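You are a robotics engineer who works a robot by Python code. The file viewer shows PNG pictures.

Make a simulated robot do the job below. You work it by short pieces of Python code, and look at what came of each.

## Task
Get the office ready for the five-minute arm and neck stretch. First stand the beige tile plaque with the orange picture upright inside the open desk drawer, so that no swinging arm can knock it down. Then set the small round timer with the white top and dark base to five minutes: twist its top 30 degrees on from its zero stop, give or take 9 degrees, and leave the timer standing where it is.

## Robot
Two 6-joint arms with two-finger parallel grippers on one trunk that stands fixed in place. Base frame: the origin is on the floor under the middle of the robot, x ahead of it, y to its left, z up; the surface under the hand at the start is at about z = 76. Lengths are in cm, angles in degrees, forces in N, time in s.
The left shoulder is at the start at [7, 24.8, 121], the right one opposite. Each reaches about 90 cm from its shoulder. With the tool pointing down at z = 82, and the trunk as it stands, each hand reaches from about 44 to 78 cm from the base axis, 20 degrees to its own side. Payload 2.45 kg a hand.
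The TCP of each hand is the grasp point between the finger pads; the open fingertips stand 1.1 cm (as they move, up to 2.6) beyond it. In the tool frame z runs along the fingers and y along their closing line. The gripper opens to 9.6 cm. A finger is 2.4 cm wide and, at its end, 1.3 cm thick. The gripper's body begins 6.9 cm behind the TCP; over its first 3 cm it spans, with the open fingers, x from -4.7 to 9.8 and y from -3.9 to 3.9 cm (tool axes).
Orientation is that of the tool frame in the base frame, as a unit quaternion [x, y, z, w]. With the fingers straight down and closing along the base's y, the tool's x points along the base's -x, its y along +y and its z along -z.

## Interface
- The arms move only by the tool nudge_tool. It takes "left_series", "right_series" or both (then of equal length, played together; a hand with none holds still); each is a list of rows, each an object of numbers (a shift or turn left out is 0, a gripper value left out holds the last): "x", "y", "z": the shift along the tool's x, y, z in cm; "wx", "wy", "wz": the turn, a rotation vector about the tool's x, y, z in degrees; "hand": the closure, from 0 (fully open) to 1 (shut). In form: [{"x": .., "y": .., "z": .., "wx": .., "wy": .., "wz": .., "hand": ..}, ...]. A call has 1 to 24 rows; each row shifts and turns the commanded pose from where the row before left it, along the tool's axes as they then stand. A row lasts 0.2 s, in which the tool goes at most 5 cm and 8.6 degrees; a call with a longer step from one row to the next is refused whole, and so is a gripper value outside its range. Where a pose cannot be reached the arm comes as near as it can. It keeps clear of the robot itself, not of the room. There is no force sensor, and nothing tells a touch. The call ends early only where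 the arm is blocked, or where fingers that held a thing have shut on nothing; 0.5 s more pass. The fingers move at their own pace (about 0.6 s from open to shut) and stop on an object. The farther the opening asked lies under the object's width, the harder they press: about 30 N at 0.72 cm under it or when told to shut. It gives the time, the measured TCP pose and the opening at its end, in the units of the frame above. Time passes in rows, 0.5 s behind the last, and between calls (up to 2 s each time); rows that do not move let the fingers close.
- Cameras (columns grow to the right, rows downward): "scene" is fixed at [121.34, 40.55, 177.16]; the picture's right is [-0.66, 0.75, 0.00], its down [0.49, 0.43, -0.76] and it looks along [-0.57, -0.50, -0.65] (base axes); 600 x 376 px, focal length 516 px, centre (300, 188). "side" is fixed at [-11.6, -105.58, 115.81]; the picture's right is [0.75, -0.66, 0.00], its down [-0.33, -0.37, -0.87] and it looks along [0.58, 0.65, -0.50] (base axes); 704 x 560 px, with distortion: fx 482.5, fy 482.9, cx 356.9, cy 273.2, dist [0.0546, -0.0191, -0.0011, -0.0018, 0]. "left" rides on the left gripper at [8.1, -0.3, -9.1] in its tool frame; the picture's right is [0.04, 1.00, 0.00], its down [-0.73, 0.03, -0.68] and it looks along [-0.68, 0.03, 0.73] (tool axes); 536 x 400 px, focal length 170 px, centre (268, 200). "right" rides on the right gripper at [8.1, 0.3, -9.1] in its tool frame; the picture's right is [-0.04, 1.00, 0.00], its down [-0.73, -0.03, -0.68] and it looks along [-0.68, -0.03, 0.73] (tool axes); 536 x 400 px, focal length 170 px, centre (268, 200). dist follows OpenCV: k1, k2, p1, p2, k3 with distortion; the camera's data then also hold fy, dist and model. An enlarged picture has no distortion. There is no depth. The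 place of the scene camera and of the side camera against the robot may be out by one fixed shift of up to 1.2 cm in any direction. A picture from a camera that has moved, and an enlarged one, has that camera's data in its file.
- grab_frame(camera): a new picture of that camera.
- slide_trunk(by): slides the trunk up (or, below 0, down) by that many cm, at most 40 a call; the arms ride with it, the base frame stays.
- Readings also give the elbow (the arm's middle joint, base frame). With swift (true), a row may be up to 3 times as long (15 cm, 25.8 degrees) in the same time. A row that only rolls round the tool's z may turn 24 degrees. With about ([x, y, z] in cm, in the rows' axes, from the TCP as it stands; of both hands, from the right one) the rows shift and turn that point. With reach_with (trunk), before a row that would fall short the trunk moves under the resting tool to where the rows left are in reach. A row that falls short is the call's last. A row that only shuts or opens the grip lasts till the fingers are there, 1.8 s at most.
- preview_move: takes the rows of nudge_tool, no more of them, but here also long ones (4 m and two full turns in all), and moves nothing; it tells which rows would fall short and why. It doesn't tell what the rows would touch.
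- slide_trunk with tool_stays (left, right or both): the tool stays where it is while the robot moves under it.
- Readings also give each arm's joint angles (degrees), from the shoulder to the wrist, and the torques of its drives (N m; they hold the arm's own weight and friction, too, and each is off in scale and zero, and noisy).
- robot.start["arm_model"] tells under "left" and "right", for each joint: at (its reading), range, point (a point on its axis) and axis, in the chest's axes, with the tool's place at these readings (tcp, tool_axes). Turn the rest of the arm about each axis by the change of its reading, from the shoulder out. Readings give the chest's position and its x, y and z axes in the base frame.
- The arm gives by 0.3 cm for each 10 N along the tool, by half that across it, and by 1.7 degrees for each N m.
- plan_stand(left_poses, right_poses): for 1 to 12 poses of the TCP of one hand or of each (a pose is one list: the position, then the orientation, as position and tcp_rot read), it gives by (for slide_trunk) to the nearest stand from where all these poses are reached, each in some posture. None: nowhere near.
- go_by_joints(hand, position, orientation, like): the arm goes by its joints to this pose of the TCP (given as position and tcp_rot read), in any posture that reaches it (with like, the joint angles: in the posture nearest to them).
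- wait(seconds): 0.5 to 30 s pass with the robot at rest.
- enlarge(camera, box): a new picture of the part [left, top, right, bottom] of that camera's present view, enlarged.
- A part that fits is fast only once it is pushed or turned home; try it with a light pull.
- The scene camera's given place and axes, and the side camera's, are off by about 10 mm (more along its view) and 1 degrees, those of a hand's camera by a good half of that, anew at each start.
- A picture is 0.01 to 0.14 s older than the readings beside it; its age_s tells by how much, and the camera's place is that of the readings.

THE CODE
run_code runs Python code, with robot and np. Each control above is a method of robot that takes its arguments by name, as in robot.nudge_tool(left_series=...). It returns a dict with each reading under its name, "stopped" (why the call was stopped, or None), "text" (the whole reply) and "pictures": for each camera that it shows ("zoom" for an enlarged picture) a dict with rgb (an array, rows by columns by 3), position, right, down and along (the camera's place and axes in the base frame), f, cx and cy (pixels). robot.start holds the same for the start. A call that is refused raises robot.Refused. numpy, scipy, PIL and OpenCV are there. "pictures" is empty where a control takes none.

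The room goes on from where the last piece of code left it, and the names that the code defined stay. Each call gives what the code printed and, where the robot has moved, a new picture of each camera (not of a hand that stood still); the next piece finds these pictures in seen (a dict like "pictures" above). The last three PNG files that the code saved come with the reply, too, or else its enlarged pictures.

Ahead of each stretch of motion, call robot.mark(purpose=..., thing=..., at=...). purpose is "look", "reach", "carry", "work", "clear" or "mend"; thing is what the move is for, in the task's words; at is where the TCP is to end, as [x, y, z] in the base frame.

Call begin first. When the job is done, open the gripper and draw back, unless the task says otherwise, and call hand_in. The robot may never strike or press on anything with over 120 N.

Request:
begin()

```text
The code runs in /workdir/runs/start0.
time_s: 0.0
left_position: [68.07, 24.75, 101.5]
left_tcp_rot: [-0.001, 1.0, 0.0, 0.0]
left_width: 9.6
left_joint angles: [121.8, 0.1, 0.0, 67.9, 0.1, -53.8, -0.2]
left_joint torques: [26.23, -1.24, -1.92, -5.69, 0.23, -0.15, 0.07]
left_elbow: [40.49, 24.68, 138.31]
right_position: [40.87, -49.35, 104.01]
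right_tcp_rot: [0.0, 1.0, 0.001, -0.001]
right_width: 9.59
right_joint angles: [170.1, 68.4, 0.0, 116.9, -75.1, -71.3, 26.3]
right_joint torques: [10.2, -16.46, -0.62, -1.68, -0.08, -0.02, -0.12]
right_elbow: [12.68, -59.58, 133.99]
trunk travel left (down, up): [-69.5, 14.5]
chest position: [0.43, -0.08, 120.91]
chest axes: [[1.0, 0.0004, -0.0037], [-0.0004, 1.0, 0.0015], [0.0037, -0.0015, 1.0]]
at 0 s; pictures: scene, right, left, side
```

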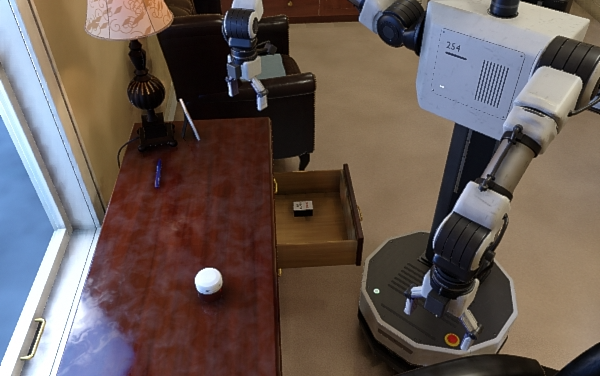

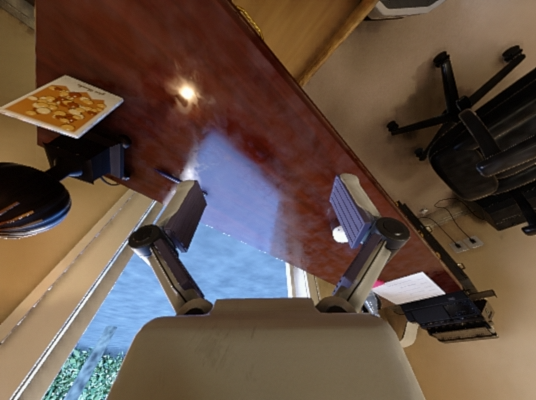

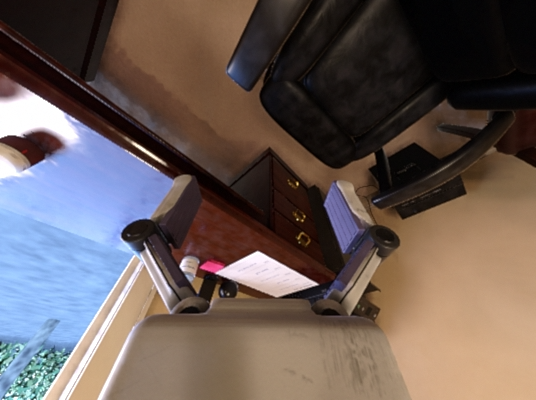

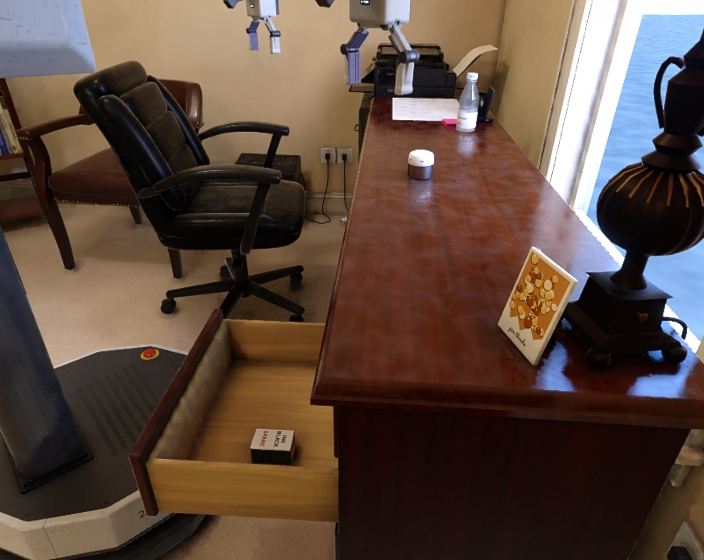

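```python
import numpy as np, json
from PIL import Image
s=robot.start
print(s.keys())
for k,v in s['pictures'].items():
    print(k,{kk:(vv if kk!='rgb' else vv.shape) for kk,vv in v.items()})
print(s['arm_model'])
z1=robot.enlarge(camera='side',box=[480,230,620,380])['pictures']['zoom']
z2=robot.enlarge(camera='scene',box=[155,85,225,155])['pictures']['zoom']
z3=robot.enlarge(camera='right',box=[0,50,160,170])['pictures']['zoom']
for z in (z1,z2,z3): print({kk:(vv if kk!='rgb' else vv.shape) for kk,vv in z.items()})
```

```text
dict_keys(['stopped', 'text', 'time_s', 'left_position', 'left_tcp_rot', 'left_width', 'left_joint angles', 'left_joint torques', 'left_elbow', 'right_position', 'right_tcp_rot', 'right_width', 'right_joint angles', 'right_joint torques', 'right_elbow', 'trunk travel left (down, up)', 'chest position', 'chest axes', 'pictures', 'arm_model'])
scene {'position': array([121.34,  40.55, 177.16]), 'right': array([-0.6566,  0.7543,  0.    ]), 'down': array([ 0.4914,  0.4277, -0.7587]), 'along': array([-0.5722, -0.4981, -0.6515]), 'f': 516.5, 'cx': 300.0, 'cy': 188.0, 'age_s': 0.046, 'rgb': (376, 600, 3)}
right {'position': array([ 32.82, -49.13, 113.1 ]), 'right': array([ 3.760e-02,  9.992e-01, -4.000e-04]), 'down': array([ 0.7335, -0.0274,  0.6791]), 'along': array([ 0.6787, -0.0258, -0.7341]), 'f': 169.6, 'cx': 268.0, 'cy': 200.0, 'age_s': 0.05, 'rgb': (400, 536, 3)}
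left {'position': array([ 59.84,  24.4 , 110.59]), 'right': array([-4.040e-02,  9.992e-01,  9.000e-04]), 'down': array([0.7344, 0.029 , 0.678 ]), 'along': array([ 0.6775,  0.028 , -0.735 ]), 'f': 169.6, 'cx': 268.0, 'cy': 200.0, 'age_s': 0.038, 'rgb': (400, 536, 3)}
side {'position': array([ -11.6 , -105.58,  115.81]), 'right': array([ 0.7475, -0.6643,  0.    ]), 'down': array([-0.329 , -0.3702, -0.8687]), 'along': array([ 0.5771,  0.6493, -0.4953]), 'f': 482.5, 'cx': 356.9, 'cy': 273.2, 'fy': 482.9, 'dist': array([ 0.0546, -0.0191, -0.0011, -0.0018,  0.    ]), 'model': 'radial', 'age_s': 0.053, 'rgb': (560, 704, 3)}
{'left': {'at': [121.83, 0.08, 0.0, 67.88, 0.09, -53.76, -0.16], 'range': [[-66.0, 170.0], [-23.0, 147.0], [0.0, 0.0], [2.0, 144.0], [-164.0, 164.0], [-115.0, 115.0], [-172.0, 172.0]], 'point': [[6.55, 17.78, 0.02], [6.55, 25.01, 0.01], [16.11, 25.03, 5.99], [40.05, 25.08, 17.32], [49.94, 25.09, 14.0], [67.1, 25.08, 1.61], [67.13, 25.06, -3.89]], 'axis': [[0.0, -1.0, 0.0015], [-0.5306, 0.0013, 0.8477], [0.0, 0.0, 0.0], [-0.0012, 1.0, -0.0023], [-0.8106, 0.0004, 0.5855], [0.0021, -1.0, 0.0035], [-0.0069, 0.0035, 1.0]], 'slides': [False, False, False, False, False, False, False], 'tcp': [67.24, 25.01, -19.05], 'tool_axes': [[-1.0, 0.0008, -0.0069], [0.0008, 1.0, -0.0035], [0.0069, -0.0035, -1.0]]}, 'right': {'at': [170.06, 68.39, 0.0, 116.91, -75.1, -71.31, 26.34], 'range': [[-66.0, 170.0], [-23.0, 147.0], [0.0, 0.0], [2.0, 144.0], [-164.0, 164.0], [-115.0, 115.0], [-172.0, 172.0]], 'point': [[6.55, -17.41, 0.08], [6.55, -24.64, 0.09], [7.26, -35.11, 4.19], [11.95, -59.56, 13.25], [21.97, -57.94, 10.88], [39.98, -49.04, 4.2], [40.01, -49.05, -1.3]], 'axis': [[0.0, -1.0, 0.0015], [0.9856, -0.0003, -0.1691], [0.0, 0.0, 0.0], [0.1572, 0.3696, 0.9158], [0.8507, 0.4204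, -0.3157], [0.4444, -0.8958, 0.0046], [0.0065, -0.0019, -1.0]], 'slides': [False, False, False, False, False, False, False], 'tcp': [40.11, -49.08, -16.46], 'tool_axes': [[-1.0, -0.0008, -0.0065], [-0.0008, 1.0, -0.0019], [0.0065, -0.0019, -1.0]]}}
{'position': array([ -11.6 , -105.58,  115.81]), 'right': array([ 0.7475, -0.6643,  0.    ]), 'down': array([-0.329 , -0.3702, -0.8687]), 'along': array([ 0.5771,  0.6493, -0.4953]), 'f': 1820.9, 'cx': -370.3, 'cy': 162.1, 'age_s': 0.053, 'rgb': (563, 704, 3)}
{'position': array([121.34,  40.55, 177.16]), 'right': array([-0.6566,  0.7543,  0.    ]), 'down': array([ 0.4914,  0.4277, -0.7587]), 'along': array([-0.5722, -0.4981, -0.6515]), 'f': 2774.5, 'cx': 890.9, 'cy': 553.3, 'age_s': 0.046, 'rgb': (376, 600, 3)}
{'position': array([ 32.82, -49.13, 113.1 ]), 'right': array([ 3.760e-02,  9.992e-01, -4.000e-04]), 'down': array([ 0.7335, -0.0274,  0.6791]), 'along': array([ 0.6787, -0.0258, -0.7341]), 'f': 565.2, 'cx': 893.3, 'cy': 500.0, 'age_s': 0.05, 'rgb': (400, 536, 3)}
at 0 s; pictures: 002_zoom.png, 003_zoom.png, 004_zoom.png
```

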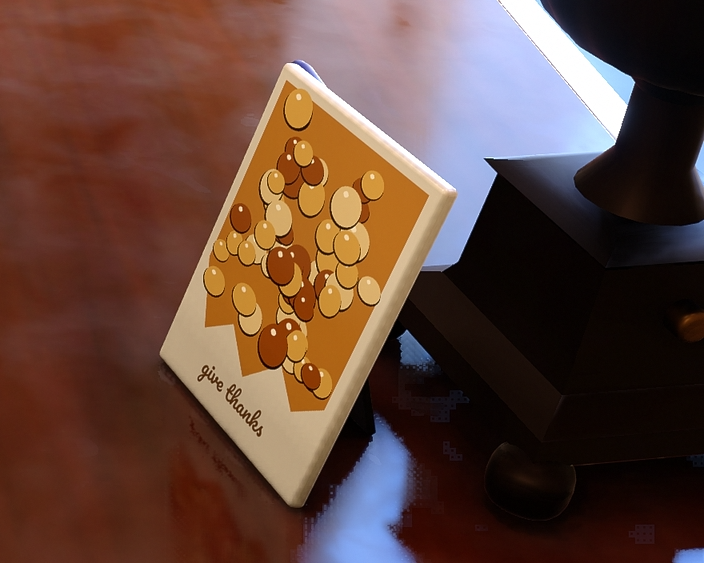

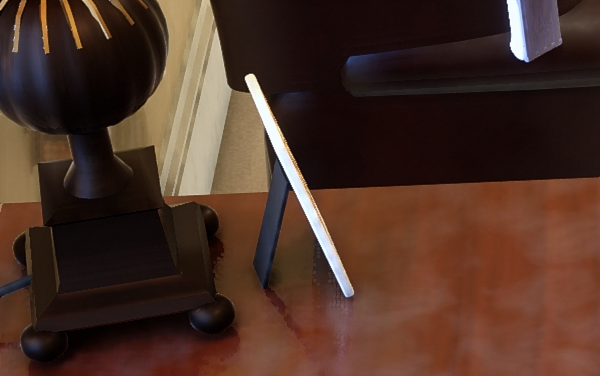

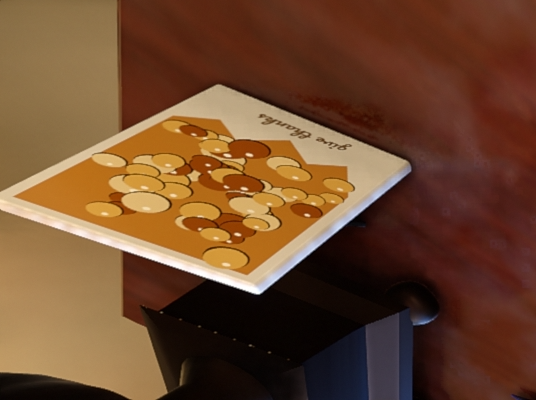

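```python
import cv2
np.set_printoptions(precision=2,suppress=True)
def ray(c,u,v):
    if 'dist' in c and c.get('dist') is not None:
        K=np.array([[c['f'],0,c['cx']],[0,c.get('fy',c['f']),c['cy']],[0,0,1]])
        p=cv2.undistortPoints(np.array([[[u,v]]],float),K,np.array(c['dist']))[0,0]
        x,y=p
    else:
        x=(u-c['cx'])/c['f']; y=(v-c['cy'])/c.get('fy',c['f'])
    d=np.array(c['along'])+x*np.array(c['right'])+y*np.array(c['down'])
    return np.array(c['position'],float),d/np.linalg.norm(d)
def onz(c,u,v,z):
    o,d=ray(c,u,v); return o+d*(z-o[2])/d[2]
def tri(*obs):
    A=np.zeros((3,3));b=np.zeros(3);R=[]
    for c,u,v in obs:
        o,d=ray(c,u,v);M=np.eye(3)-np.outer(d,d);A+=M;b+=M@o;R.append((o,M))
    p=np.linalg.solve(A,b)
    return p,[round(float(np.linalg.norm(M@(p-o))),2) for o,M in R]
def proj(c,p):
    q=np.array(p,float)-c['position']; z=q@c['along']; x=q@c['right']/z;y=q@c['down']/z
    if c.get('dist') is not None:
        k1,k2,p1,p2,k3=c['dist'];r2=x*x+y*y;g=1+k1*r2+k2*r2*r2+k3*r2**3
        x,y=x*g+2*p1*x*y+p2*(r2+2*x*x),y*g+p1*(r2+2*y*y)+2*p2*x*y
    return np.array([c['cx']+c['f']*x,c['cy']+c.get('fy',c['f'])*y])
# front face corners
for n,a,b in [('TL',(286,64),(256,290)),('TR',(445,194),(-3,201)),('BL',(160,357),(409,162)),('BR',(293,505),(218,85))]:
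    print(n,tri((z1,*a),(z3,*b)))
print('scene', tri((z1,290,63),(z2,251,76)), tri((z1,160,357),(z2,352,294)),tri((z3,409,162),(z2,352,294)))
z4=robot.enlarge(camera='side',box=[120,290,360,530])['pictures']['zoom']
z5=robot.enlarge(camera='scene',box=[255,150,385,280])['pictures']['zoom']
z6=robot.enlarge(camera='scene',box=[180,258,240,304])['pictures']['zoom']
```

```text
TL (array([ 42.29, -78.69,  87.72]), [0.13, 0.13])
TR (array([ 38.28, -86.51,  87.6 ]), [0.1, 0.1])
BL (array([ 39.66, -77.4 ,  76.  ]), [0.1, 0.1])
BR (array([ 35.74, -85.22,  76.11]), [0.08, 0.08])
scene (array([ 37.57, -81.95,  90.9 ]), [0.72, 0.72]) (array([ 37.28, -77.98,  77.34]), [0.77, 0.77]) (array([ 38.91, -74.51,  79.62]), [0.03, 0.03])
at 0 s; pictures: 005_zoom.png, 006_zoom.png, 007_zoom.png
```

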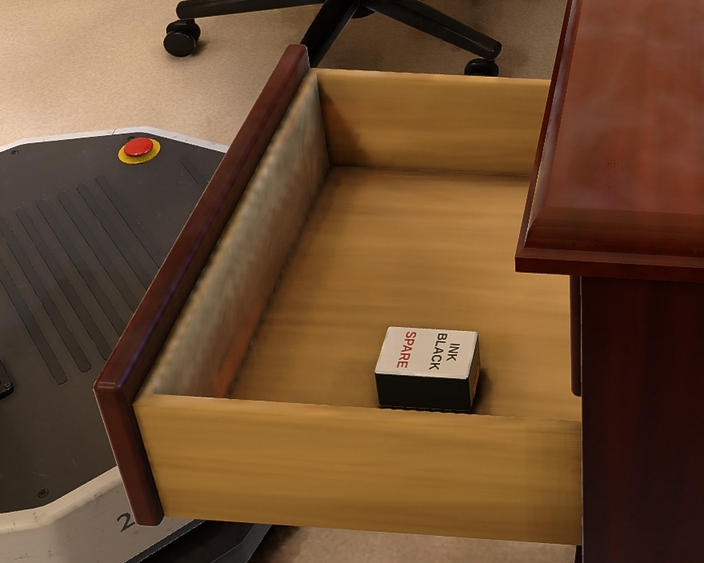

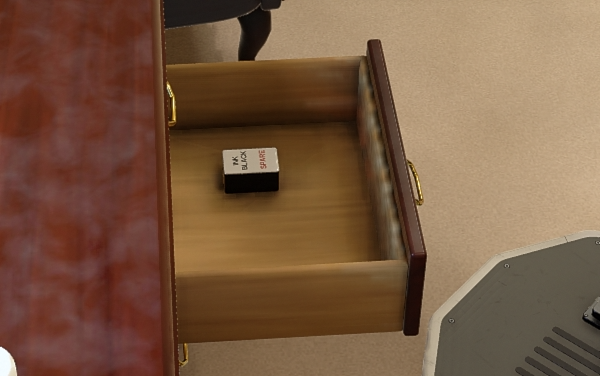

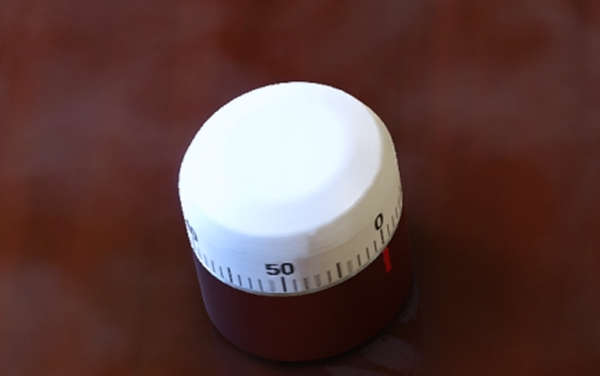

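```python
z7=robot.enlarge(camera='side',box=[395,140,447,186])['pictures']['zoom']
z8=robot.enlarge(camera='side',box=[320,0,440,110])['pictures']['zoom']
z9=robot.enlarge(camera='scene',box=[205,40,295,120])['pictures']['zoom']
```

```text
at 0 s; pictures: 008_zoom.png, 009_zoom.png, 010_zoom.png
```

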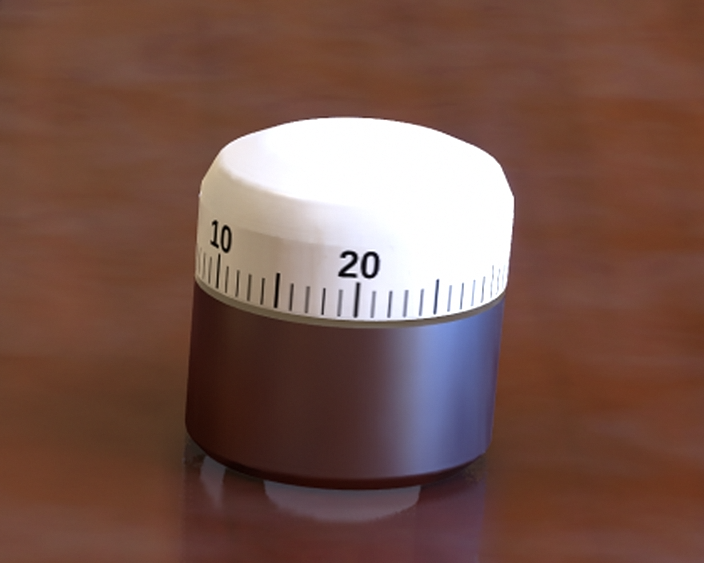

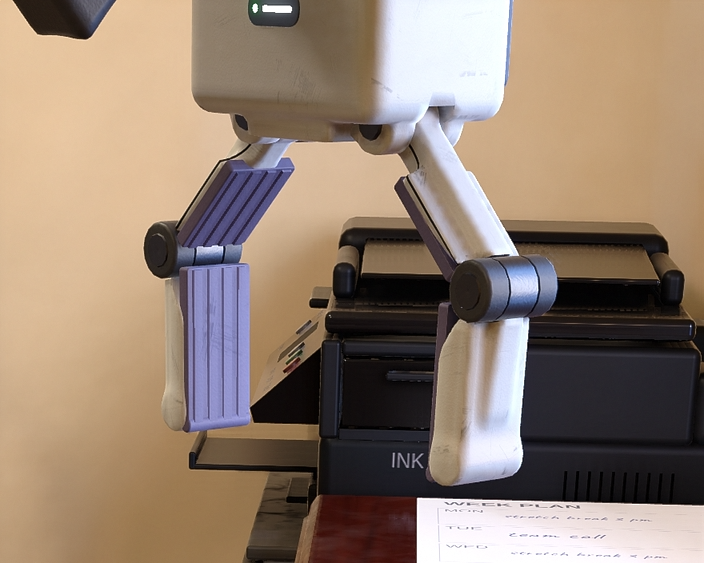

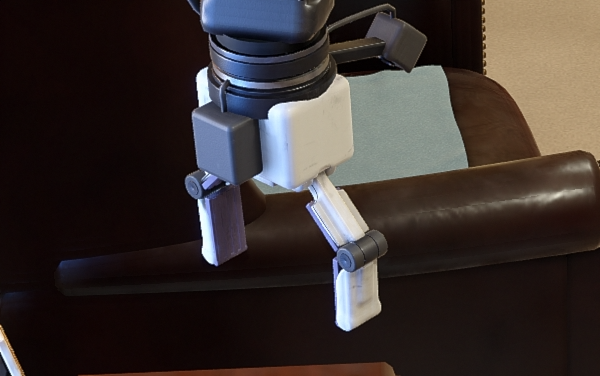

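```python
z10=robot.enlarge(camera='right',box=[220,0,400,110])['pictures']['zoom']
z11=robot.enlarge(camera='right',box=[310,205,380,265])['pictures']['zoom']
z12=robot.enlarge(camera='scene',box=[100,80,300,205])['pictures']['zoom']
```

```text
at 0 s; pictures: 011_zoom.png, 012_zoom.png, 013_zoom.png
```

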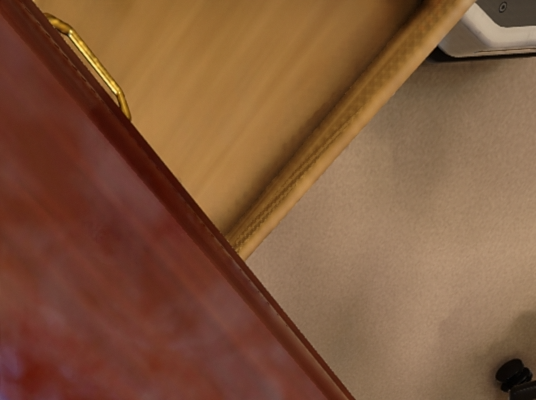

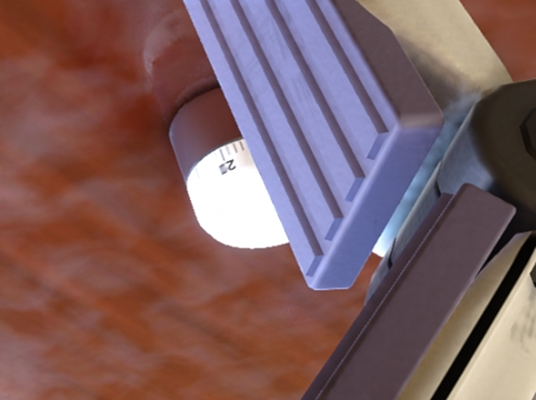

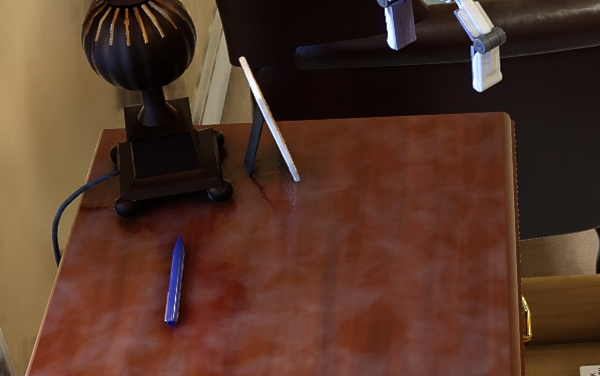

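```python
S=robot.start['pictures']
# finger checks
P=np.array(s['right_position'])
for nm,c in (('side',z8),('scene',z9)):
    for sy in (1,-1):
        for sx in (-1,1):
            print(nm,sy,sx,proj(c,P+[1.2*sx,4.8*sy,-1.1]))
print('drawer')
for n,a,b in [('front top far-left(+y)',(298,46),(419,254)),('front top near',(112,386),(374,41)),('floor corner +y front',(330,167),None),
   ('box top 1',(389,327),(278,170)),('box top 2',(478,332),(223,173)),('box top3',(469,378),(223,150)),('box top4',(375,373),(276,148)),
   ('side top +y',(316,69),(404,262)),('side top -y',(143,396),(364,57))]:
    if b: print(n,tri((z4,*a),(z5,*b)))
print('timer',tri((z7,360,160),(z6,285,160)))
print('desk corner',tri((z4,530,222),(z12,505,114)))
```

```text
side 1 -1 [155.36 465.21]
side 1 1 [216.07 456.21]
side -1 -1 [382.85 510.17]
side -1 1 [444.45 499.5 ]
scene 1 -1 [348.43 339.  ]
scene 1 1 [318.44 356.43]
scene -1 -1 [231.14 280.92]
scene -1 1 [201.03 297.2 ]
drawer
front top far-left(+y) (array([ 23.04, -20.41,  57.71]), [0.97, 0.97])
front top near (array([ -3.81, -47.1 ,  57.75]), [1.09, 1.09])
box top 1 (array([ 15.31, -46.96,  48.83]), [0.93, 0.93])
box top 2 (array([ 20.11, -51.89,  48.79]), [0.86, 0.86])
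box top3 (array([ 17.03, -54.83,  48.78]), [1.02, 1.02])
box top4 (array([ 12.27, -49.9 ,  48.73]), [0.97, 0.97])
side top +y (array([ 23.59, -21.99,  55.75]), [1.06, 1.06])
side top -y (array([ -2.32, -47.42,  55.9 ]), [1.04, 1.04])
timer (array([ 77.24, -27.81,  82.52]), [1.09, 1.09])
desk corner (array([ 12.54, -70.1 ,  76.83]), [0.83, 0.83])
at 0 s; pictures: none, as the robot has not moved
```

```python
z13=robot.enlarge(camera='side',box=[225,0,305,64])['pictures']['zoom']
z14=robot.enlarge(camera='scene',box=[390,270,500,360])['pictures']['zoom']
z15=robot.enlarge(camera='side',box=[100,320,200,400])['pictures']['zoom']
P=np.array(s['left_position'])
for nm,c in (('side',z13),('scene',z14)):
    for sy in (1,-1):
        for sx in (-1,1):
            print(nm,sy,sx,proj(c,P+[1.2*sx,4.8*sy,-1.1]))
```

```text
side 1 -1 [205.51 484.58]
side 1 1 [269.04 479.3 ]
side -1 -1 [365.26 509.71]
side -1 1 [430.07 503.93]
scene 1 -1 [378.2  323.94]
scene 1 1 [349.34 364.51]
scene -1 -1 [171.54 192.18]
scene -1 1 [141.06 228.59]
at 0 s; pictures: 014_zoom.png, 015_zoom.png, 016_zoom.png
```

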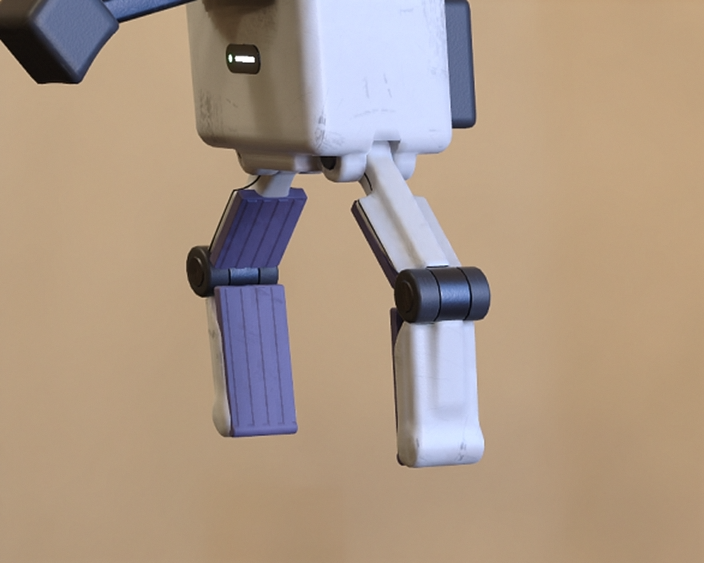

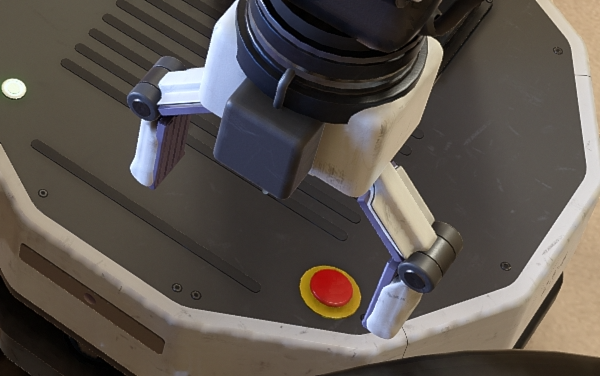

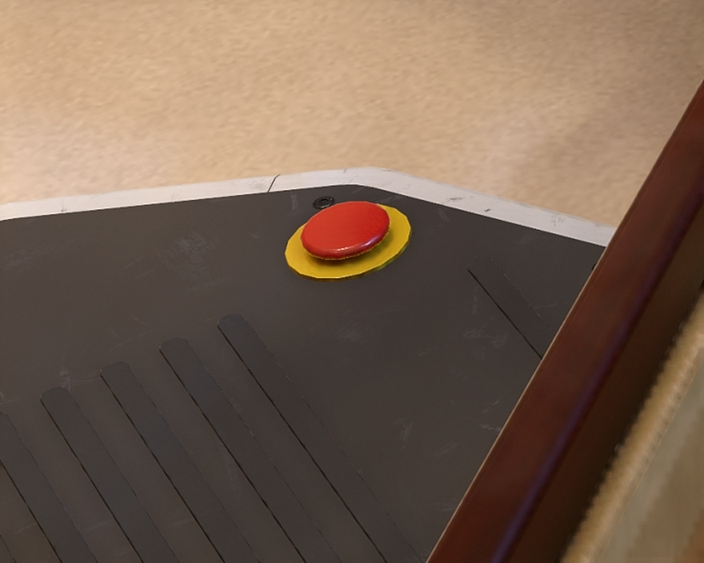

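```python
z16=robot.enlarge(camera='right',box=[120,155,240,265])['pictures']['zoom']
z17=robot.enlarge(camera='right',box=[300,155,420,265])['pictures']['zoom']
z18=robot.enlarge(camera='right',box=[0,110,220,260])['pictures']['zoom']
P=np.array(s['right_position'])
for nm,c,sy in (('a',z16,-1),('b',z17,1)):
        for sx in (-1,1):
            print(nm,sy,sx,proj(c,P+[1.2*sx,4.8*sy,-1.1]))
```

```text
a -1 -1 [348.87  75.18]
a -1 1 [380.92 163.71]
b 1 -1 [181.85  59.85]
b 1 1 [156.28 151.82]
at 0 s; pictures: 017_zoom.png, 018_zoom.png, 019_zoom.png
```

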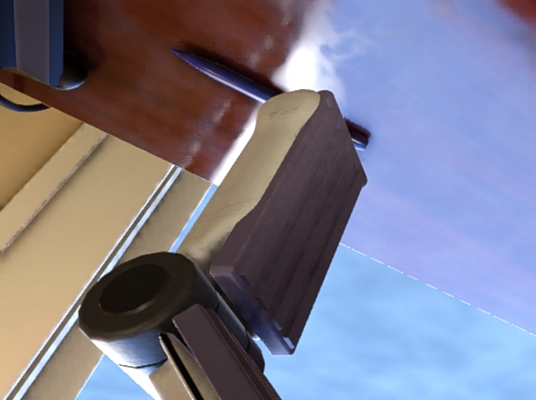

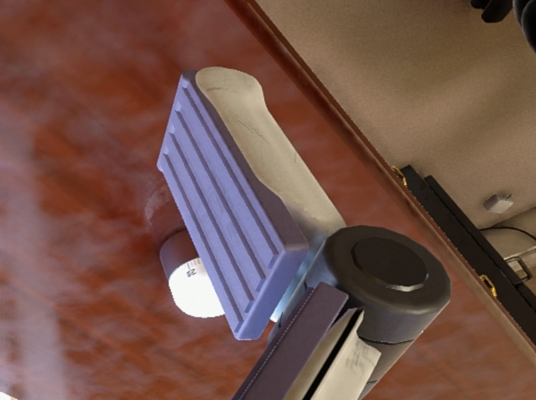

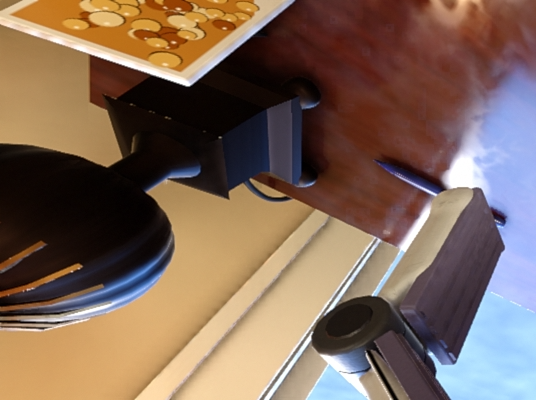

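```python
from scipy.spatial.transform import Rotation as Rot
from scipy.optimize import least_squares
PR=np.array(s['right_position']);PL=np.array(s['left_position'])
RR0=Rot.from_quat(s['right_tcp_rot']);RL0=Rot.from_quat(s['left_tcp_rot'])
def corr(c,d):
    # d: shift (cam axes) and rotvec (cam axes, deg)
    M=np.stack([c['right'],c['down'],c['along']],1)
    M2=M@Rot.from_rotvec(np.radians(d[3:6])).as_matrix()
    o=dict(c);o['position']=c['position']+M@d[:3];o['right'],o['down'],o['along']=M2.T
    return o
def fp(P,sx,sy): return P+np.array([1.15*sx,4.8*sy,-1.1])
known=[('side',z8,(187,431),fp(PR,-1,1)),('side',z8,(250,424),fp(PR,1,1)),('side',z8,(426,480),fp(PR,-1,-1)),
('scene',z9,(218,266),fp(PR,1,-1)),('scene',z9,(247,249),fp(PR,-1,-1)),('scene',z9,(335,325),fp(PR,1,1)),
('side',z13,(232,437),fp(PL,-1,1)),('side',z13,(298,433),fp(PL,1,1)),('side',z13,(396,463),fp(PL,-1,-1)),
('scene',z14,(155,189),fp(PL,1,-1)),('scene',z14,(186,153),fp(PL,-1,-1)),('scene',z14,(361,324),fp(PL,1,1)),
('right',z16,(332,93),fp(PR,-1,-1)),('right',z16,(367,182),fp(PR,1,-1)),('right',z17,(183,73),fp(PR,-1,1)),('right',z17,(157,166),fp(PR,1,1))]
shared={
'TL':[('side',z1,(286,64)),('right',z3,(256,290))],
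'TR':[('side',z1,(445,194)),('right',z3,(-3,201))],
'BL':[('side',z1,(160,357)),('right',z3,(409,162)),('scene',z2,(354,293))],
'BR':[('side',z1,(293,505)),('right',z3,(218,85))],
'd1':[('side',z4,(298,46)),('scene',z5,(419,254))],
'd2':[('side',z4,(112,386)),('scene',z5,(374,41))],
'b1':[('side',z4,(389,327)),('scene',z5,(278,170))],
'b2':[('side',z4,(478,332)),('scene',z5,(223,173))],
'b3':[('side',z4,(469,378)),('scene',z5,(223,150))],
'b4':[('side',z4,(375,373)),('scene',z5,(276,148))],
'btn':[('side',z15,(345,226)),('scene',z14,(332,286))],
'l1':[('side',z1,(485,158)),('scene',z2,(164,208)),('right',z18,(224,138))],
'l2':[('side',z1,(605,267)),('scene',z2,(155,146)),('right',z18,(105,96))],
'l3':[('scene',z2,(42,226)),('right',z18,(228,197))],
'pen':[('scene',z12,(180,236)),('right',z16,(172,49))],
'pen2':[('scene',z12,(171,324)),('right',z16,(367,141))],
}
cams=['scene','side','right','left']
def fit(known,shared,extra=None,verbose=True):
    names=list(shared)
    x0=np.concatenate([np.zeros(24)]+[tri(*[(c,*uv) for _,c,uv in shared[n]])[0] for n in names])
    def res(x):
        D={k:x[6*i:6*i+6] for i,k in enumerate(cams)};r=[]
        for k in cams:
            sg=np.array([1,1,1.5,1,1,1])*(0.9 if k in('scene','side') else 0.45)
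            r+=list(D[k]/sg)
        for k,c,uv,p in known:
            cc=corr(c,D[k]);dist=np.linalg.norm(p-cc['position'])
            sg=np.hypot(1.5,0.12*c['f']/dist)
            r+=list((proj(cc,p)-uv)/sg)
        pts={n:x[24+3*i:27+3*i] for i,n in enumerate(names)}
        for n in names:
            for k,c,uv in shared[n]:
                cc=corr(c,D[k]);dist=np.linalg.norm(pts[n]-cc['position'])
                r+=list((proj(cc,pts[n])-uv)/np.hypot(1.5,0.08*c['f']/dist))
        if extra: r+=extra(D,pts)
        return np.array(r)
    o=least_squares(res,x0,loss='soft_l1')
    D={k:o.x[6*i:6*i+6] for i,k in enumerate(cams)}
    pts={n:o.x[24+3*i:27+3*i] for i,n in enumerate(names)}
    if verbose:
        for k in cams: print(k,D[k])
        for n in names: print(n,pts[n])
        print(np.round(o.fun[24:],1))
    return D,pts
D,pts=fit(known,shared)
```

```text
scene [-0.22  0.34 -0.61 -0.66 -0.29  0.08]
side [-0.74  0.02  1.81 -0.14  0.02 -0.57]
right [ 0.22 -0.34  0.43  0.12 -0.31  0.54]
left [ 0. -0.  0. -0.  0. -0.]
TL [ 41.64 -77.68  87.63]
TR [ 37.7  -85.32  87.52]
BL [ 39.12 -76.51  76.11]
BR [ 35.24 -84.15  76.24]
d1 [ 24.05 -19.74  56.13]
d2 [ -2.52 -46.49  56.11]
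b1 [ 16.66 -46.11  47.22]
b2 [ 21.52 -50.94  47.2 ]
b3 [ 18.51 -53.94  47.16]
b4 [ 13.65 -49.06  47.09]
btn [17.15 15.39 26.67]
l1 [ 47.29 -82.63  83.99]
l2 [ 43.52 -88.41  84.03]
l3 [ 52.96 -86.95  83.66]
pen [ 54.22 -78.27  76.26]
pen2 [ 63.37 -67.64  75.93]
[ 0.5  0.5 -0.4  0.4 -0.3 -0.1  0.1 -0.5  0.   0.1  0.3 -0.6  0.5 -0.
 -0.7 -0.1  0.1 -0.1  0.   0.1 -0.6  0.7  0.2 -0.3  0.2  0.4  0.1 -0.2
 -0.2  0.3  0.1 -0.3  0.4 -0.3  0.2 -0.5  0.1 -0.1  0.  -0.1  0.2 -0.2
 -0.1 -0.2  0.1  0.4 -0.2  0.1 -0.1  0.3 -0.2 -0.1 -0.3  0.1 -0.4 -0.1
 -0.9  0.4  0.2  0.   0.3 -0.1  0.4  0.   0.7 -0.1 -0.3 -0.  -0.4  0.1
 -0.  -0.  -0.   0.   0.2  0.1  0.2 -0.1 -0.3  0.3 -0.1 -0.2 -0.1  0.5
  0.1 -0.2 -0.2 -0.1  0.2 -0.5  0.1  0.2 -0.1  0.1 -0.2 -0.2  0.1 -0.1
  0.4  0.3 -0.3  0.3]
at 0 s; pictures: none, as the robot has not moved
```

```python
C=lambda k,c: corr(c,D[k])
u=pts['d1']-pts['d2'];u[2]=0;u/=np.linalg.norm(u);n=np.array([-u[1],u[0],0])
print('u',u,np.degrees(np.arctan2(u[1],u[0])))
un=lambda p:np.array([p@u,p@n,p[2]])
for k in pts: print(k,un(pts[k]))
a=C('side',z4);b=C('scene',z5)
for nm,pa,pb in [('side top +y',(316,69),(404,262)),('side top -y',(143,396),(364,57))]:
    p,e=tri((a,*pa),(b,*pb));print(nm,p,un(p),e)
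for z in (43,43.5,44,44.5,45,46):
    print(z,'floor corner +u side cam',un(onz(a,330,167,z)),'floor corner -u scene',un(onz(b,357,122,z)),'box bottom',un(onz(b,278,191,z)),un(onz(b,225,193,z)))
print('desk edge',[un(onz(C('scene',S['scene']),*p,76)) for p in [(270,120),(275,250),(280,370)]])
print('desk edge lower', [un(onz(a,*p,74)) for p in [(515,258),(567,0)]], un(onz(a,530,222,76)))
c=C('right',z10)
print('desk edge right cam',[un(onz(c,*p,74.5)) for p in [(35,0),(355,400)]])
print('handle',[un(tri((c,*p),(b,*q))[0]) for p,q in [((62,22),(171,86)),((122,98),(175,120))]])
print('timer',tri((C('side',z7),360,160),(C('scene',z6),285,160)))
print('leg',onz(C('scene',z2),266,289,76),onz(C('scene',z2),255,265,76),onz(C('side',z1),371,440,76),onz(C('right',z3),366,225,76))
print('lamp ball',tri((C('side',S['side']),655,207),(C('scene',S['scene']),146,92)))
z19=robot.enlarge(camera='scene',box=[50,0,250,160])['pictures']['zoom']
z20=robot.enlarge(camera='side',box=[480,0,704,400])['pictures']['zoom']
```

```text
u [0.7  0.71 0.  ] 45.19576693144669
TL [-25.77 -84.29  87.63]
TR [-33.96 -86.87  87.52]
BL [-26.72 -81.67  76.11]
BR [-34.87 -84.3   76.24]
d1 [  2.94 -30.97  56.13]
d2 [-34.77 -30.97  56.11]
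b1 [-20.98 -44.32  47.22]
b2 [-20.98 -51.17  47.2 ]
b3 [-25.23 -51.15  47.16]
b4 [-25.19 -44.26  47.09]
btn [23.   -1.32 26.67]
l1 [-25.31 -91.78  83.99]
l2 [-32.07 -93.18  84.03]
l3 [-24.37 -98.84  83.66]
pen [-17.32 -93.63  76.26]
pen2 [ -3.33 -92.63  75.93]
side top +y [ 24.64 -21.29  54.17] [  2.26 -32.48  54.17] [0.14, 0.14]
side top -y [ -1.07 -46.73  54.25] [-33.91 -32.17  54.25] [0.07, 0.07]
43 floor corner +u side cam [  1.87 -32.67  43.  ] floor corner -u scene [-33.9  -32.49  43.  ] box bottom [-21.47 -44.28  43.  ] [-21.61 -51.08  43.  ]
43.5 floor corner +u side cam [  1.29 -32.9   43.5 ] floor corner -u scene [-33.35 -32.59  43.5 ] box bottom [-20.96 -44.33  43.5 ] [-21.1 -51.1  43.5]
44 floor corner +u side cam [  0.71 -33.13  44.  ] floor corner -u scene [-32.79 -32.68  44.  ] box bottom [-20.45 -44.38  44.  ] [-20.59 -51.13  44.  ]
44.5 floor corner +u side cam [  0.13 -33.36  44.5 ] floor corner -u scene [-32.24 -32.78  44.5 ] box bottom [-19.94 -44.43  44.5 ] [-20.08 -51.15  44.5 ]
45 floor corner +u side cam [ -0.45 -33.58  45.  ] floor corner -u scene [-31.68 -32.87  45.  ] box bottom [-19.43 -44.48  45.  ] [-19.57 -51.18  45.  ]
46 floor corner +u side cam [ -1.61 -34.04  46.  ] floor corner -u scene [-30.58 -33.06  46.  ] box bottom [-18.42 -44.58  46.  ] [-18.56 -51.23  46.  ]
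desk edge [array([-36.76, -58.18,  76.  ]), array([ 23.95, -58.45,  76.  ]), array([ 57.95, -58.52,  76.  ])]
desk edge lower [array([-40.2 , -57.76,  74.  ]), array([-16.03, -57.81,  74.  ])] [-39.77 -58.51  76.  ]
desk edge right cam [array([-18.57, -57.79,  74.5 ]), array([ 10.46, -58.14,  74.5 ])]
handle [array([-18.74, -57.37,  63.82]), array([-13.67, -57.28,  62.97])]
timer (array([ 78.44, -26.57,  81.58]), [0.03, 0.03])
leg [ 42.31 -81.17  76.  ] [ 41.12 -83.71  76.  ] [ 40.61 -83.96  76.  ] [ 42.28 -81.29  76.  ]
lamp ball (array([ 48.43, -87.52,  94.15]), [0.02, 0.02])
at 0 s; pictures: 020_zoom.png, 021_zoom.png
```

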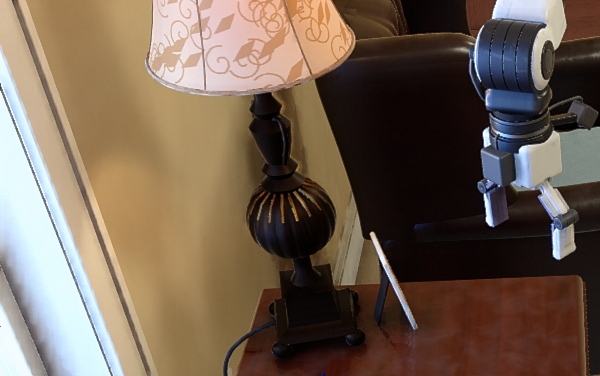

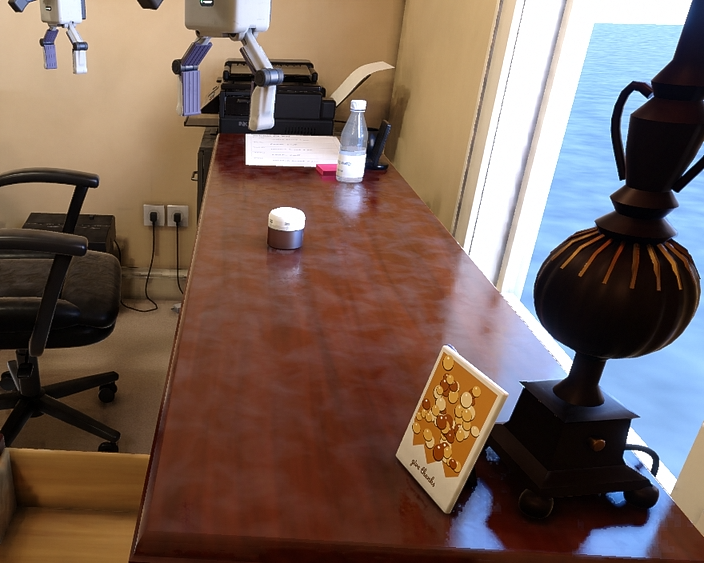

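```python
L=np.array([48.4,-87.6])
def sil(c,uu,vv,ax=L):
    o,d=ray(c,uu,vv); t=((ax-o[:2])@d[:2])/(d[:2]@d[:2]); p=o+t*d
    return round(float(np.cross(np.r_[d[:2]/np.linalg.norm(d[:2]),0],np.r_[p[:2]-ax,0])[2]),2),round(p[2],2)
c=C('side',z20)
for p in [(533,295),(700,295),(545,258),(688,255),(560,345),(670,345),(594,228),(675,238),(616,130),(632,82),(635,115),(680,60),(690,0)]: print(p,sil(c,*p))
c=C('scene',z19)
for p in [(246,215),(337,215),(145,62),(355,42)]: print(p,sil(c,*p))
for z in (112,114,116,118,120):
    q=np.array([onz(c,*p,z)[:2] for p in [(146,64),(165,87),(210,96),(260,94),(315,80),(345,60),(355,42)]])
    print(z,np.linalg.norm(q-L,axis=1))
# gripper body: left gripper in side picture
c=C('side',z13)
def onplane(c,uu,vv,p0,nn):
    o,d=ray(c,uu,vv); nn=np.array(nn,float); return o+d*((np.array(p0)-o)@nn)/(d@nn)
for p in [(320,155),(452,150),(476,125)]: print(p,onplane(c,*p,PL+[0,-3.75,0],[0,1,0])-PL)
print(onplane(c,476,125,PL+[0,-1.8,0],[0,1,0])-PL)
for p in [(197,145),(320,155)]: print(p,onplane(c,*p,PL+[-2.6,0,0],[1,0,0])-PL)
c=C('scene',z9)
for p in [(290,185),(290,112),(352,160),(350,80)]: print(p,onplane(c,*p,PR+[0,3.75,0],[0,1,0])-PR)
for p in [(196,168),(237,185),(192,110),(230,127)]: print(p,onplane(c,*p,PR+[4.6,0,0],[1,0,0])-PR)
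for p in [(380,12),(427,38),(408,72),(366,40),(200,25),(333,10),(208,60),(330,50)]: print(p,onplane(c,*p,PR,[0,1,0])-PR)
```

```text
(533, 295) (5.77, np.float64(92.59))
(700, 295) (-5.41, np.float64(95.19))
(545, 258) (5.62, np.float64(95.88))
(688, 255) (-3.77, np.float64(97.92))
(560, 345) (2.69, np.float64(88.55))
(670, 345) (-4.79, np.float64(90.77))
(594, 228) (2.8, np.float64(98.79))
(675, 238) (-2.61, np.float64(98.98))
(616, 130) (3.29, np.float64(106.07))
(632, 82) (3.18, np.float64(109.33))
(635, 115) (2.38, np.float64(107.19))
(680, 60) (0.73, np.float64(110.88))
(690, 0) (1.27, np.float64(114.46))
(246, 215) (5.46, np.float64(95.49))
(337, 215) (-5.89, np.float64(93.27))
(145, 62) (12.14, np.float64(117.59))
(355, 42) (-12.06, np.float64(116.54))
112 [17.85 11.94  6.06  1.55  6.52 11.9  16.33]
114 [14.62 10.78  7.45  6.02  7.67 10.54 13.54]
116 [12.54 11.56 10.75 10.5  10.79 11.17 12.13]
118 [12.21 13.96 14.72 14.99 14.68 13.51 12.57]
120 [13.76 17.32 18.95 19.48 18.86 16.86 14.7 ]
(320, 155) [-2.37 -3.75  7.31]
(452, 150) [ 2.3  -3.75  7.35]
(476, 125) [ 3.23 -3.75  8.01]
[ 4.51 -1.8   7.93]
(197, 145) [-2.6   2.96  7.34]
(320, 155) [-2.6  -4.13  7.33]
(290, 185) [2.81 3.75 7.97]
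(290, 112) [ 2.4   3.75 12.11]
(352, 160) [-1.89  3.75  7.5 ]
(350, 80) [-2.1   3.75 12.19]
(196, 168) [ 4.6  -1.73  7.75]
(237, 185) [4.6  1.51 7.91]
(192, 110) [ 4.6  -1.55 11.28]
(230, 127) [ 4.6   1.4  11.31]
(380, 12) [-8.34  0.   12.65]
(427, 38) [-12.02   0.     9.72]
(408, 72) [-10.36   0.     8.24]
(366, 40) [-7.13  0.   11.42]
(200, 25) [ 4.75  0.   16.69]
(333, 10) [-4.75  0.   14.07]
(208, 60) [ 4.45  0.   14.62]
(330, 50) [-4.33  0.   11.88]
at 0 s; pictures: none, as the robot has not moved
```

```python
w=(pts['TL']-pts['TR']+pts['BL']-pts['BR']);w[2]=0;w/=np.linalg.norm(w)
bk=np.array([w[1],-w[0],0])
upv=(pts['TL']+pts['TR']-pts['BL']-pts['BR'])/2
lean=np.degrees(np.arctan2(upv@bk,upv[2]));print('w',w,np.degrees(np.arctan2(w[1],w[0])),'lean',lean,np.linalg.norm(upv))
def pframe(lean):
    up=np.cos(np.radians(lean))*np.array([0,0,1.])+np.sin(np.radians(lean))*bk
    nb=np.cos(np.radians(lean))*bk-np.sin(np.radians(lean))*np.array([0,0,1.])
    return up,nb
up,nb=pframe(lean)
O=(pts['BL']+pts['BR'])/2; O[2]=76.15
print(O)
def draw(c,segs,col=(0,255,0),img=None):
    im=np.ascontiguousarray(c['rgb'].copy() if img is None else img)
    for p,q in segs:
        a=proj(c,p);b=proj(c,q)
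        if np.all(np.abs(np.r_[a,b])<5000): cv2.line(im,tuple((a*16).astype(int).tolist()),tuple((b*16).astype(int).tolist()),col,1,cv2.LINE_AA,4)
    return im
def box(O,a,b,c):
    V=lambda i,j,k:O+i*a+j*b+k*c
    return [(V(0,j,k),V(1,j,k)) for j in(0,1) for k in(0,1)]+[(V(j,0,k),V(j,1,k)) for j in(0,1) for k in(0,1)]+[(V(j,k,0),V(j,k,1)) for j in(0,1) for k in(0,1)]
W,H,T=8.7,11.8,0.6
segs=box(O-w*W/2,w*W,up*H,nb*T)
for sg in(-1,1): segs.append((O+sg*1.5*w+up*8.0+nb*T,np.r_[(O+sg*1.5*w+bk*4.8)[:2],76]))
for i,(k,c) in enumerate((('side',z1),('scene',z2),('right',z3))):
    Image.fromarray(draw(C(k,c),segs)).save(f'ov{i}.png')
```

```text
w [0.46 0.89 0.  ] 62.896534379044844 lean 13.57229179940321 11.72642311674285
[ 37.18 -80.33  76.15]
at 0 s; pictures: ov0.png, ov1.png, ov2.png
```

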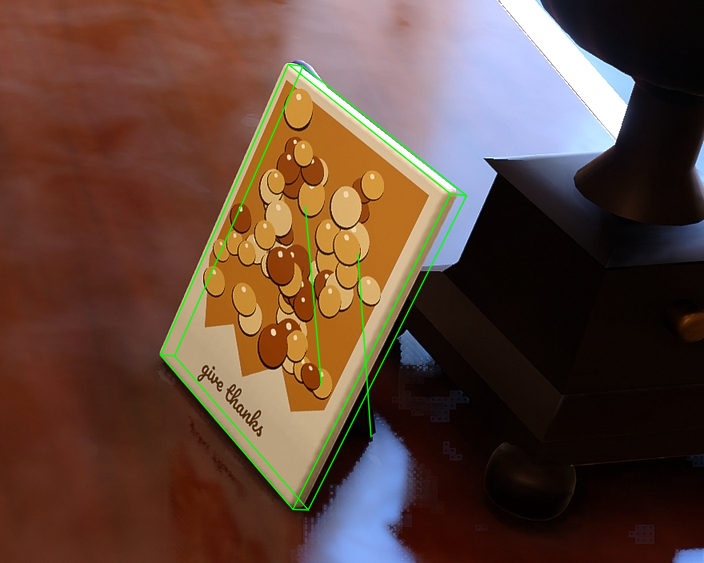

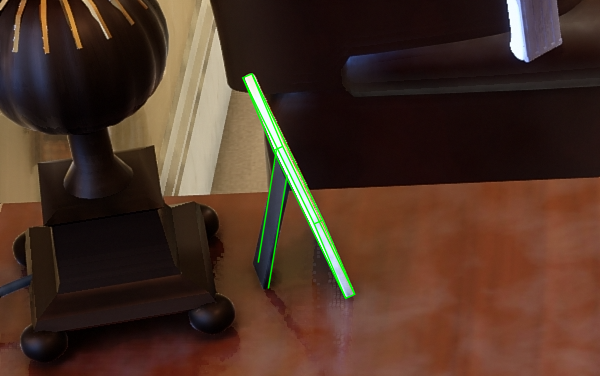

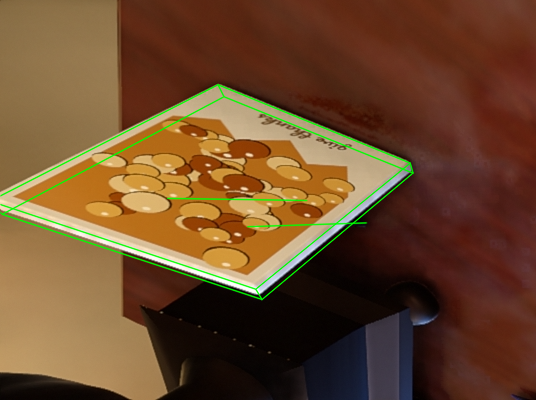

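```python
T=0.45;H=11.7
AM=s['arm_model']
def fk(hand,q,chest=None):
    m=AM[hand];Rm=np.eye(3);t=np.zeros(3);P=[]
    for i in range(7):
        p=np.array(m['point'][i]);ax=np.array(m['axis'][i]);P.append(Rm@p+t)
        if np.linalg.norm(ax)<.5: continue
        Ri=Rot.from_rotvec(ax/np.linalg.norm(ax)*np.radians(q[i]-m['at'][i])).as_matrix()
        t=t+Rm@(p-Ri@p);Rm=Rm@Ri
    ch=chest or s
    A=np.array(ch['chest axes']).T;c0=np.array(ch['chest position'])
    return A@(Rm@np.array(m['tcp'])+t)+c0,Rot.from_matrix(A@Rm@np.array(m['tool_axes']).T),[A@p+c0 for p in P]
def ik(hand,p,R,q0,chest=None):
    m=AM[hand];idx=[0,1,3,4,5,6];lo=np.array(m['range'])[idx,0];hi=np.array(m['range'])[idx,1]
    def full(x): q=np.zeros(7);q[idx]=x;return q
    def r(x):
        a,b,_=fk(hand,full(x),chest);return np.r_[a-p,np.degrees((b*R.inv()).as_rotvec())*.3]
    o=least_squares(r,np.clip(np.array(q0)[idx],lo+.01,hi-.01),bounds=(lo,hi))
    return full(o.x),np.linalg.norm(o.fun)
def mkR(z,y):
    z=np.array(z,float);z/=np.linalg.norm(z);y=np.array(y,float);y=y-z*(y@z);y/=np.linalg.norm(y)
    return Rot.from_matrix(np.stack([np.cross(y,z),y,z],1))
def row(p0,R0,p1,R1,h=None):
    d=R0.inv().apply(p1-p0);r=np.degrees((R0.inv()*R1).as_rotvec())
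    o=dict(x=float(d[0]),y=float(d[1]),z=float(d[2]),wx=float(r[0]),wy=float(r[1]),wz=float(r[2]))
    if h is not None:o['hand']=float(np.clip(h,0,1))
    return o
Z=np.array([0,0,1.])
Rz=lambda a:Rot.from_euler('z',a,degrees=True)
Od=-9.5*u-44*n+Z*(43.5+0.15)
print('Od',Od)
cands={}
for ph in (20,30,40):
    a=np.radians(ph);cands[f'edge{ph}']=(O+up*9.5+nb*T/2,mkR(bk*np.sin(a)-Z*np.cos(a),w))
for th in (35,45):
    a=np.radians(th);zz=-(np.cos(a)*up+np.sin(a)*w)
    for sg in(1,-1):
        cands[f'pinch{th}_{sg}']=(O+up*11+w*3+nb*T/2,mkR(zz,sg*nb))
for k,(p,R) in cands.items():
    q,e=ik('right',p,R,s['right_joint angles'])
    print(k,'toolx',R.apply([1,0,0]),q,round(e,2))
    for yaw in (0,-18,-60):
        pd=Od+Rz(yaw).apply(p-O);Rd=Rz(yaw)*R
        q2,e2=ik('right',pd,Rd,q);print('    place',yaw,pd,q2,round(e2,2),'elbow',fk('right',q2)[2][3])
```

```text
Od [ 24.52 -37.75  43.65]
edge20 toolx [-0.84  0.43 -0.34] [162.89  98.3    0.    63.81 -89.47 -51.04  -0.45] 0.0
    place 0 [ 26.7  -38.86  52.83] [ 147.89  147.      0.     96.24 -142.45  -45.58   24.85] 7.16 elbow [ -7.13 -45.18  92.59]
    place -18 [ 26.25 -39.48  52.83] [ 148.02  147.      0.     97.36 -147.38  -49.33   46.45] 7.7 elbow [ -7.07 -45.18  92.56]
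    place -60 [ 24.65 -40.19  52.83] [ 149.84  147.      0.     98.28 -150.99  -61.84   91.9 ] 8.54 elbow [ -6.16 -45.18  92.13]
edge30 toolx [-0.77  0.39 -0.5 ] [143.81  90.     0.    66.   -70.65 -29.61  -3.98] 1.27
    place 0 [ 26.7  -38.86  52.83] [ 144.99  147.      0.     96.91   34.26   36.82 -154.71] 8.14 elbow [ -8.55 -45.18  93.34]
    place -18 [ 26.25 -39.48  52.83] [ 145.22  147.      0.     98.84 -153.43  -42.82   49.15] 9.08 elbow [ -8.43 -45.18  93.28]
    place -60 [ 24.65 -40.19  52.83] [ 148.48  147.      0.    100.5  -156.99  -62.04   94.8 ] 10.54 elbow [ -6.84 -45.18  92.45]
edge40 toolx [-0.68  0.35 -0.64] [137.48  90.     0.    66.81 -56.68 -14.68 -15.49] 2.56
    place 0 [ 26.7  -38.86  52.83] [ 142.6   147.      0.     96.77   31.26   28.15 -154.61] 9.34 elbow [ -9.68 -45.18  94.01]
    place -18 [ 26.25 -39.48  52.83] [ 142.8   147.      0.     99.6    20.01   36.47 -127.75] 10.61 elbow [ -9.59 -45.18  93.96]
    place -60 [ 24.65 -40.19  52.83] [147.23 147.     0.   102.32  17.38  62.25 -82.86] 12.61 elbow [ -7.45 -45.18  92.76]
pinch35_1 toolx [ 0.25  0.79 -0.56] [ 99.83  49.16   0.    49.52 -54.66 -59.35  98.58] 0.0
    place 0 [ 28.38 -36.35  54.29] [ 64.41   3.39   0.    74.   -57.59 -30.21 169.25] 0.0 elbow [ 39.48 -26.93 101.93]
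    place -18 [ 28.63 -37.61  54.29] [ 64.19   8.14   0.    68.33 -32.62 -32.   155.74] 0.0 elbow [ 39.12 -30.03 101.94]
    place -60 [ 27.66 -40.39  54.29] [ 61.24  19.83   0.    59.23   9.63 -41.32 142.71] 0.0 elbow [ 36.48 -37.46 101.2 ]
pinch35_-1 toolx [-0.25 -0.79  0.56] [ 99.84  49.17   0.    49.53 -54.67 -59.35 -81.41] 0.0
    place 0 [ 28.38 -36.35  54.29] [ 64.42   3.39   0.    74.01 -57.61 -30.2  -10.74] 0.0 elbow [ 39.48 -26.93 101.93]
    place -18 [ 28.63 -37.61  54.29] [ 64.19   8.14   0.    68.34 -32.63 -31.99 -24.25] 0.0 elbow [ 39.12 -30.03 101.94]
    place -60 [ 27.66 -40.39  54.29] [ 61.24  19.83   0.    59.24   9.63 -41.31 -37.29] 0.0 elbow [ 36.48 -37.46 101.21]
pinch45_1 toolx [ 0.17  0.71 -0.69] [ 98.24  46.62   0.    52.75 -65.57 -60.18 108.99] 0.0
    place 0 [ 28.38 -36.35  54.29] [ 60.57   0.22   0.    66.4  -54.46 -42.9  167.62] 0.0 elbow [ 38.19 -24.85  99.76]
    place -18 [ 28.63 -37.61  54.29] [ 59.97   5.12   0.    58.98 -33.48 -45.99 157.39] 0.0 elbow [ 37.84 -28.07  99.52]
    place -60 [ 27.66 -40.39  54.29] [ 55.23  17.29   0.    44.88   4.49 -58.21 148.94] 0.0 elbow [ 34.69 -35.88  97.92]
pinch45_-1 toolx [-0.17 -0.71  0.69] [ 98.25  46.62   0.    52.76 -65.58 -60.18 -71.01] 0.0
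    place 0 [ 28.38 -36.35  54.29] [ 60.57   0.22   0.    66.41 -54.46 -42.89 -12.37] 0.0 elbow [ 38.19 -24.86  99.77]
    place -18 [ 28.63 -37.61  54.29] [ 59.98   5.12   0.    59.   -33.48 -45.99 -22.6 ] 0.0 elbow [ 37.84 -28.07  99.52]
    place -60 [ 27.66 -40.39  54.29] [ 55.24  17.29   0.    44.9    4.49 -58.2  -31.06] 0.0 elbow [ 34.7  -35.88  97.93]
at 0 s; pictures: none, as the robot has not moved
```

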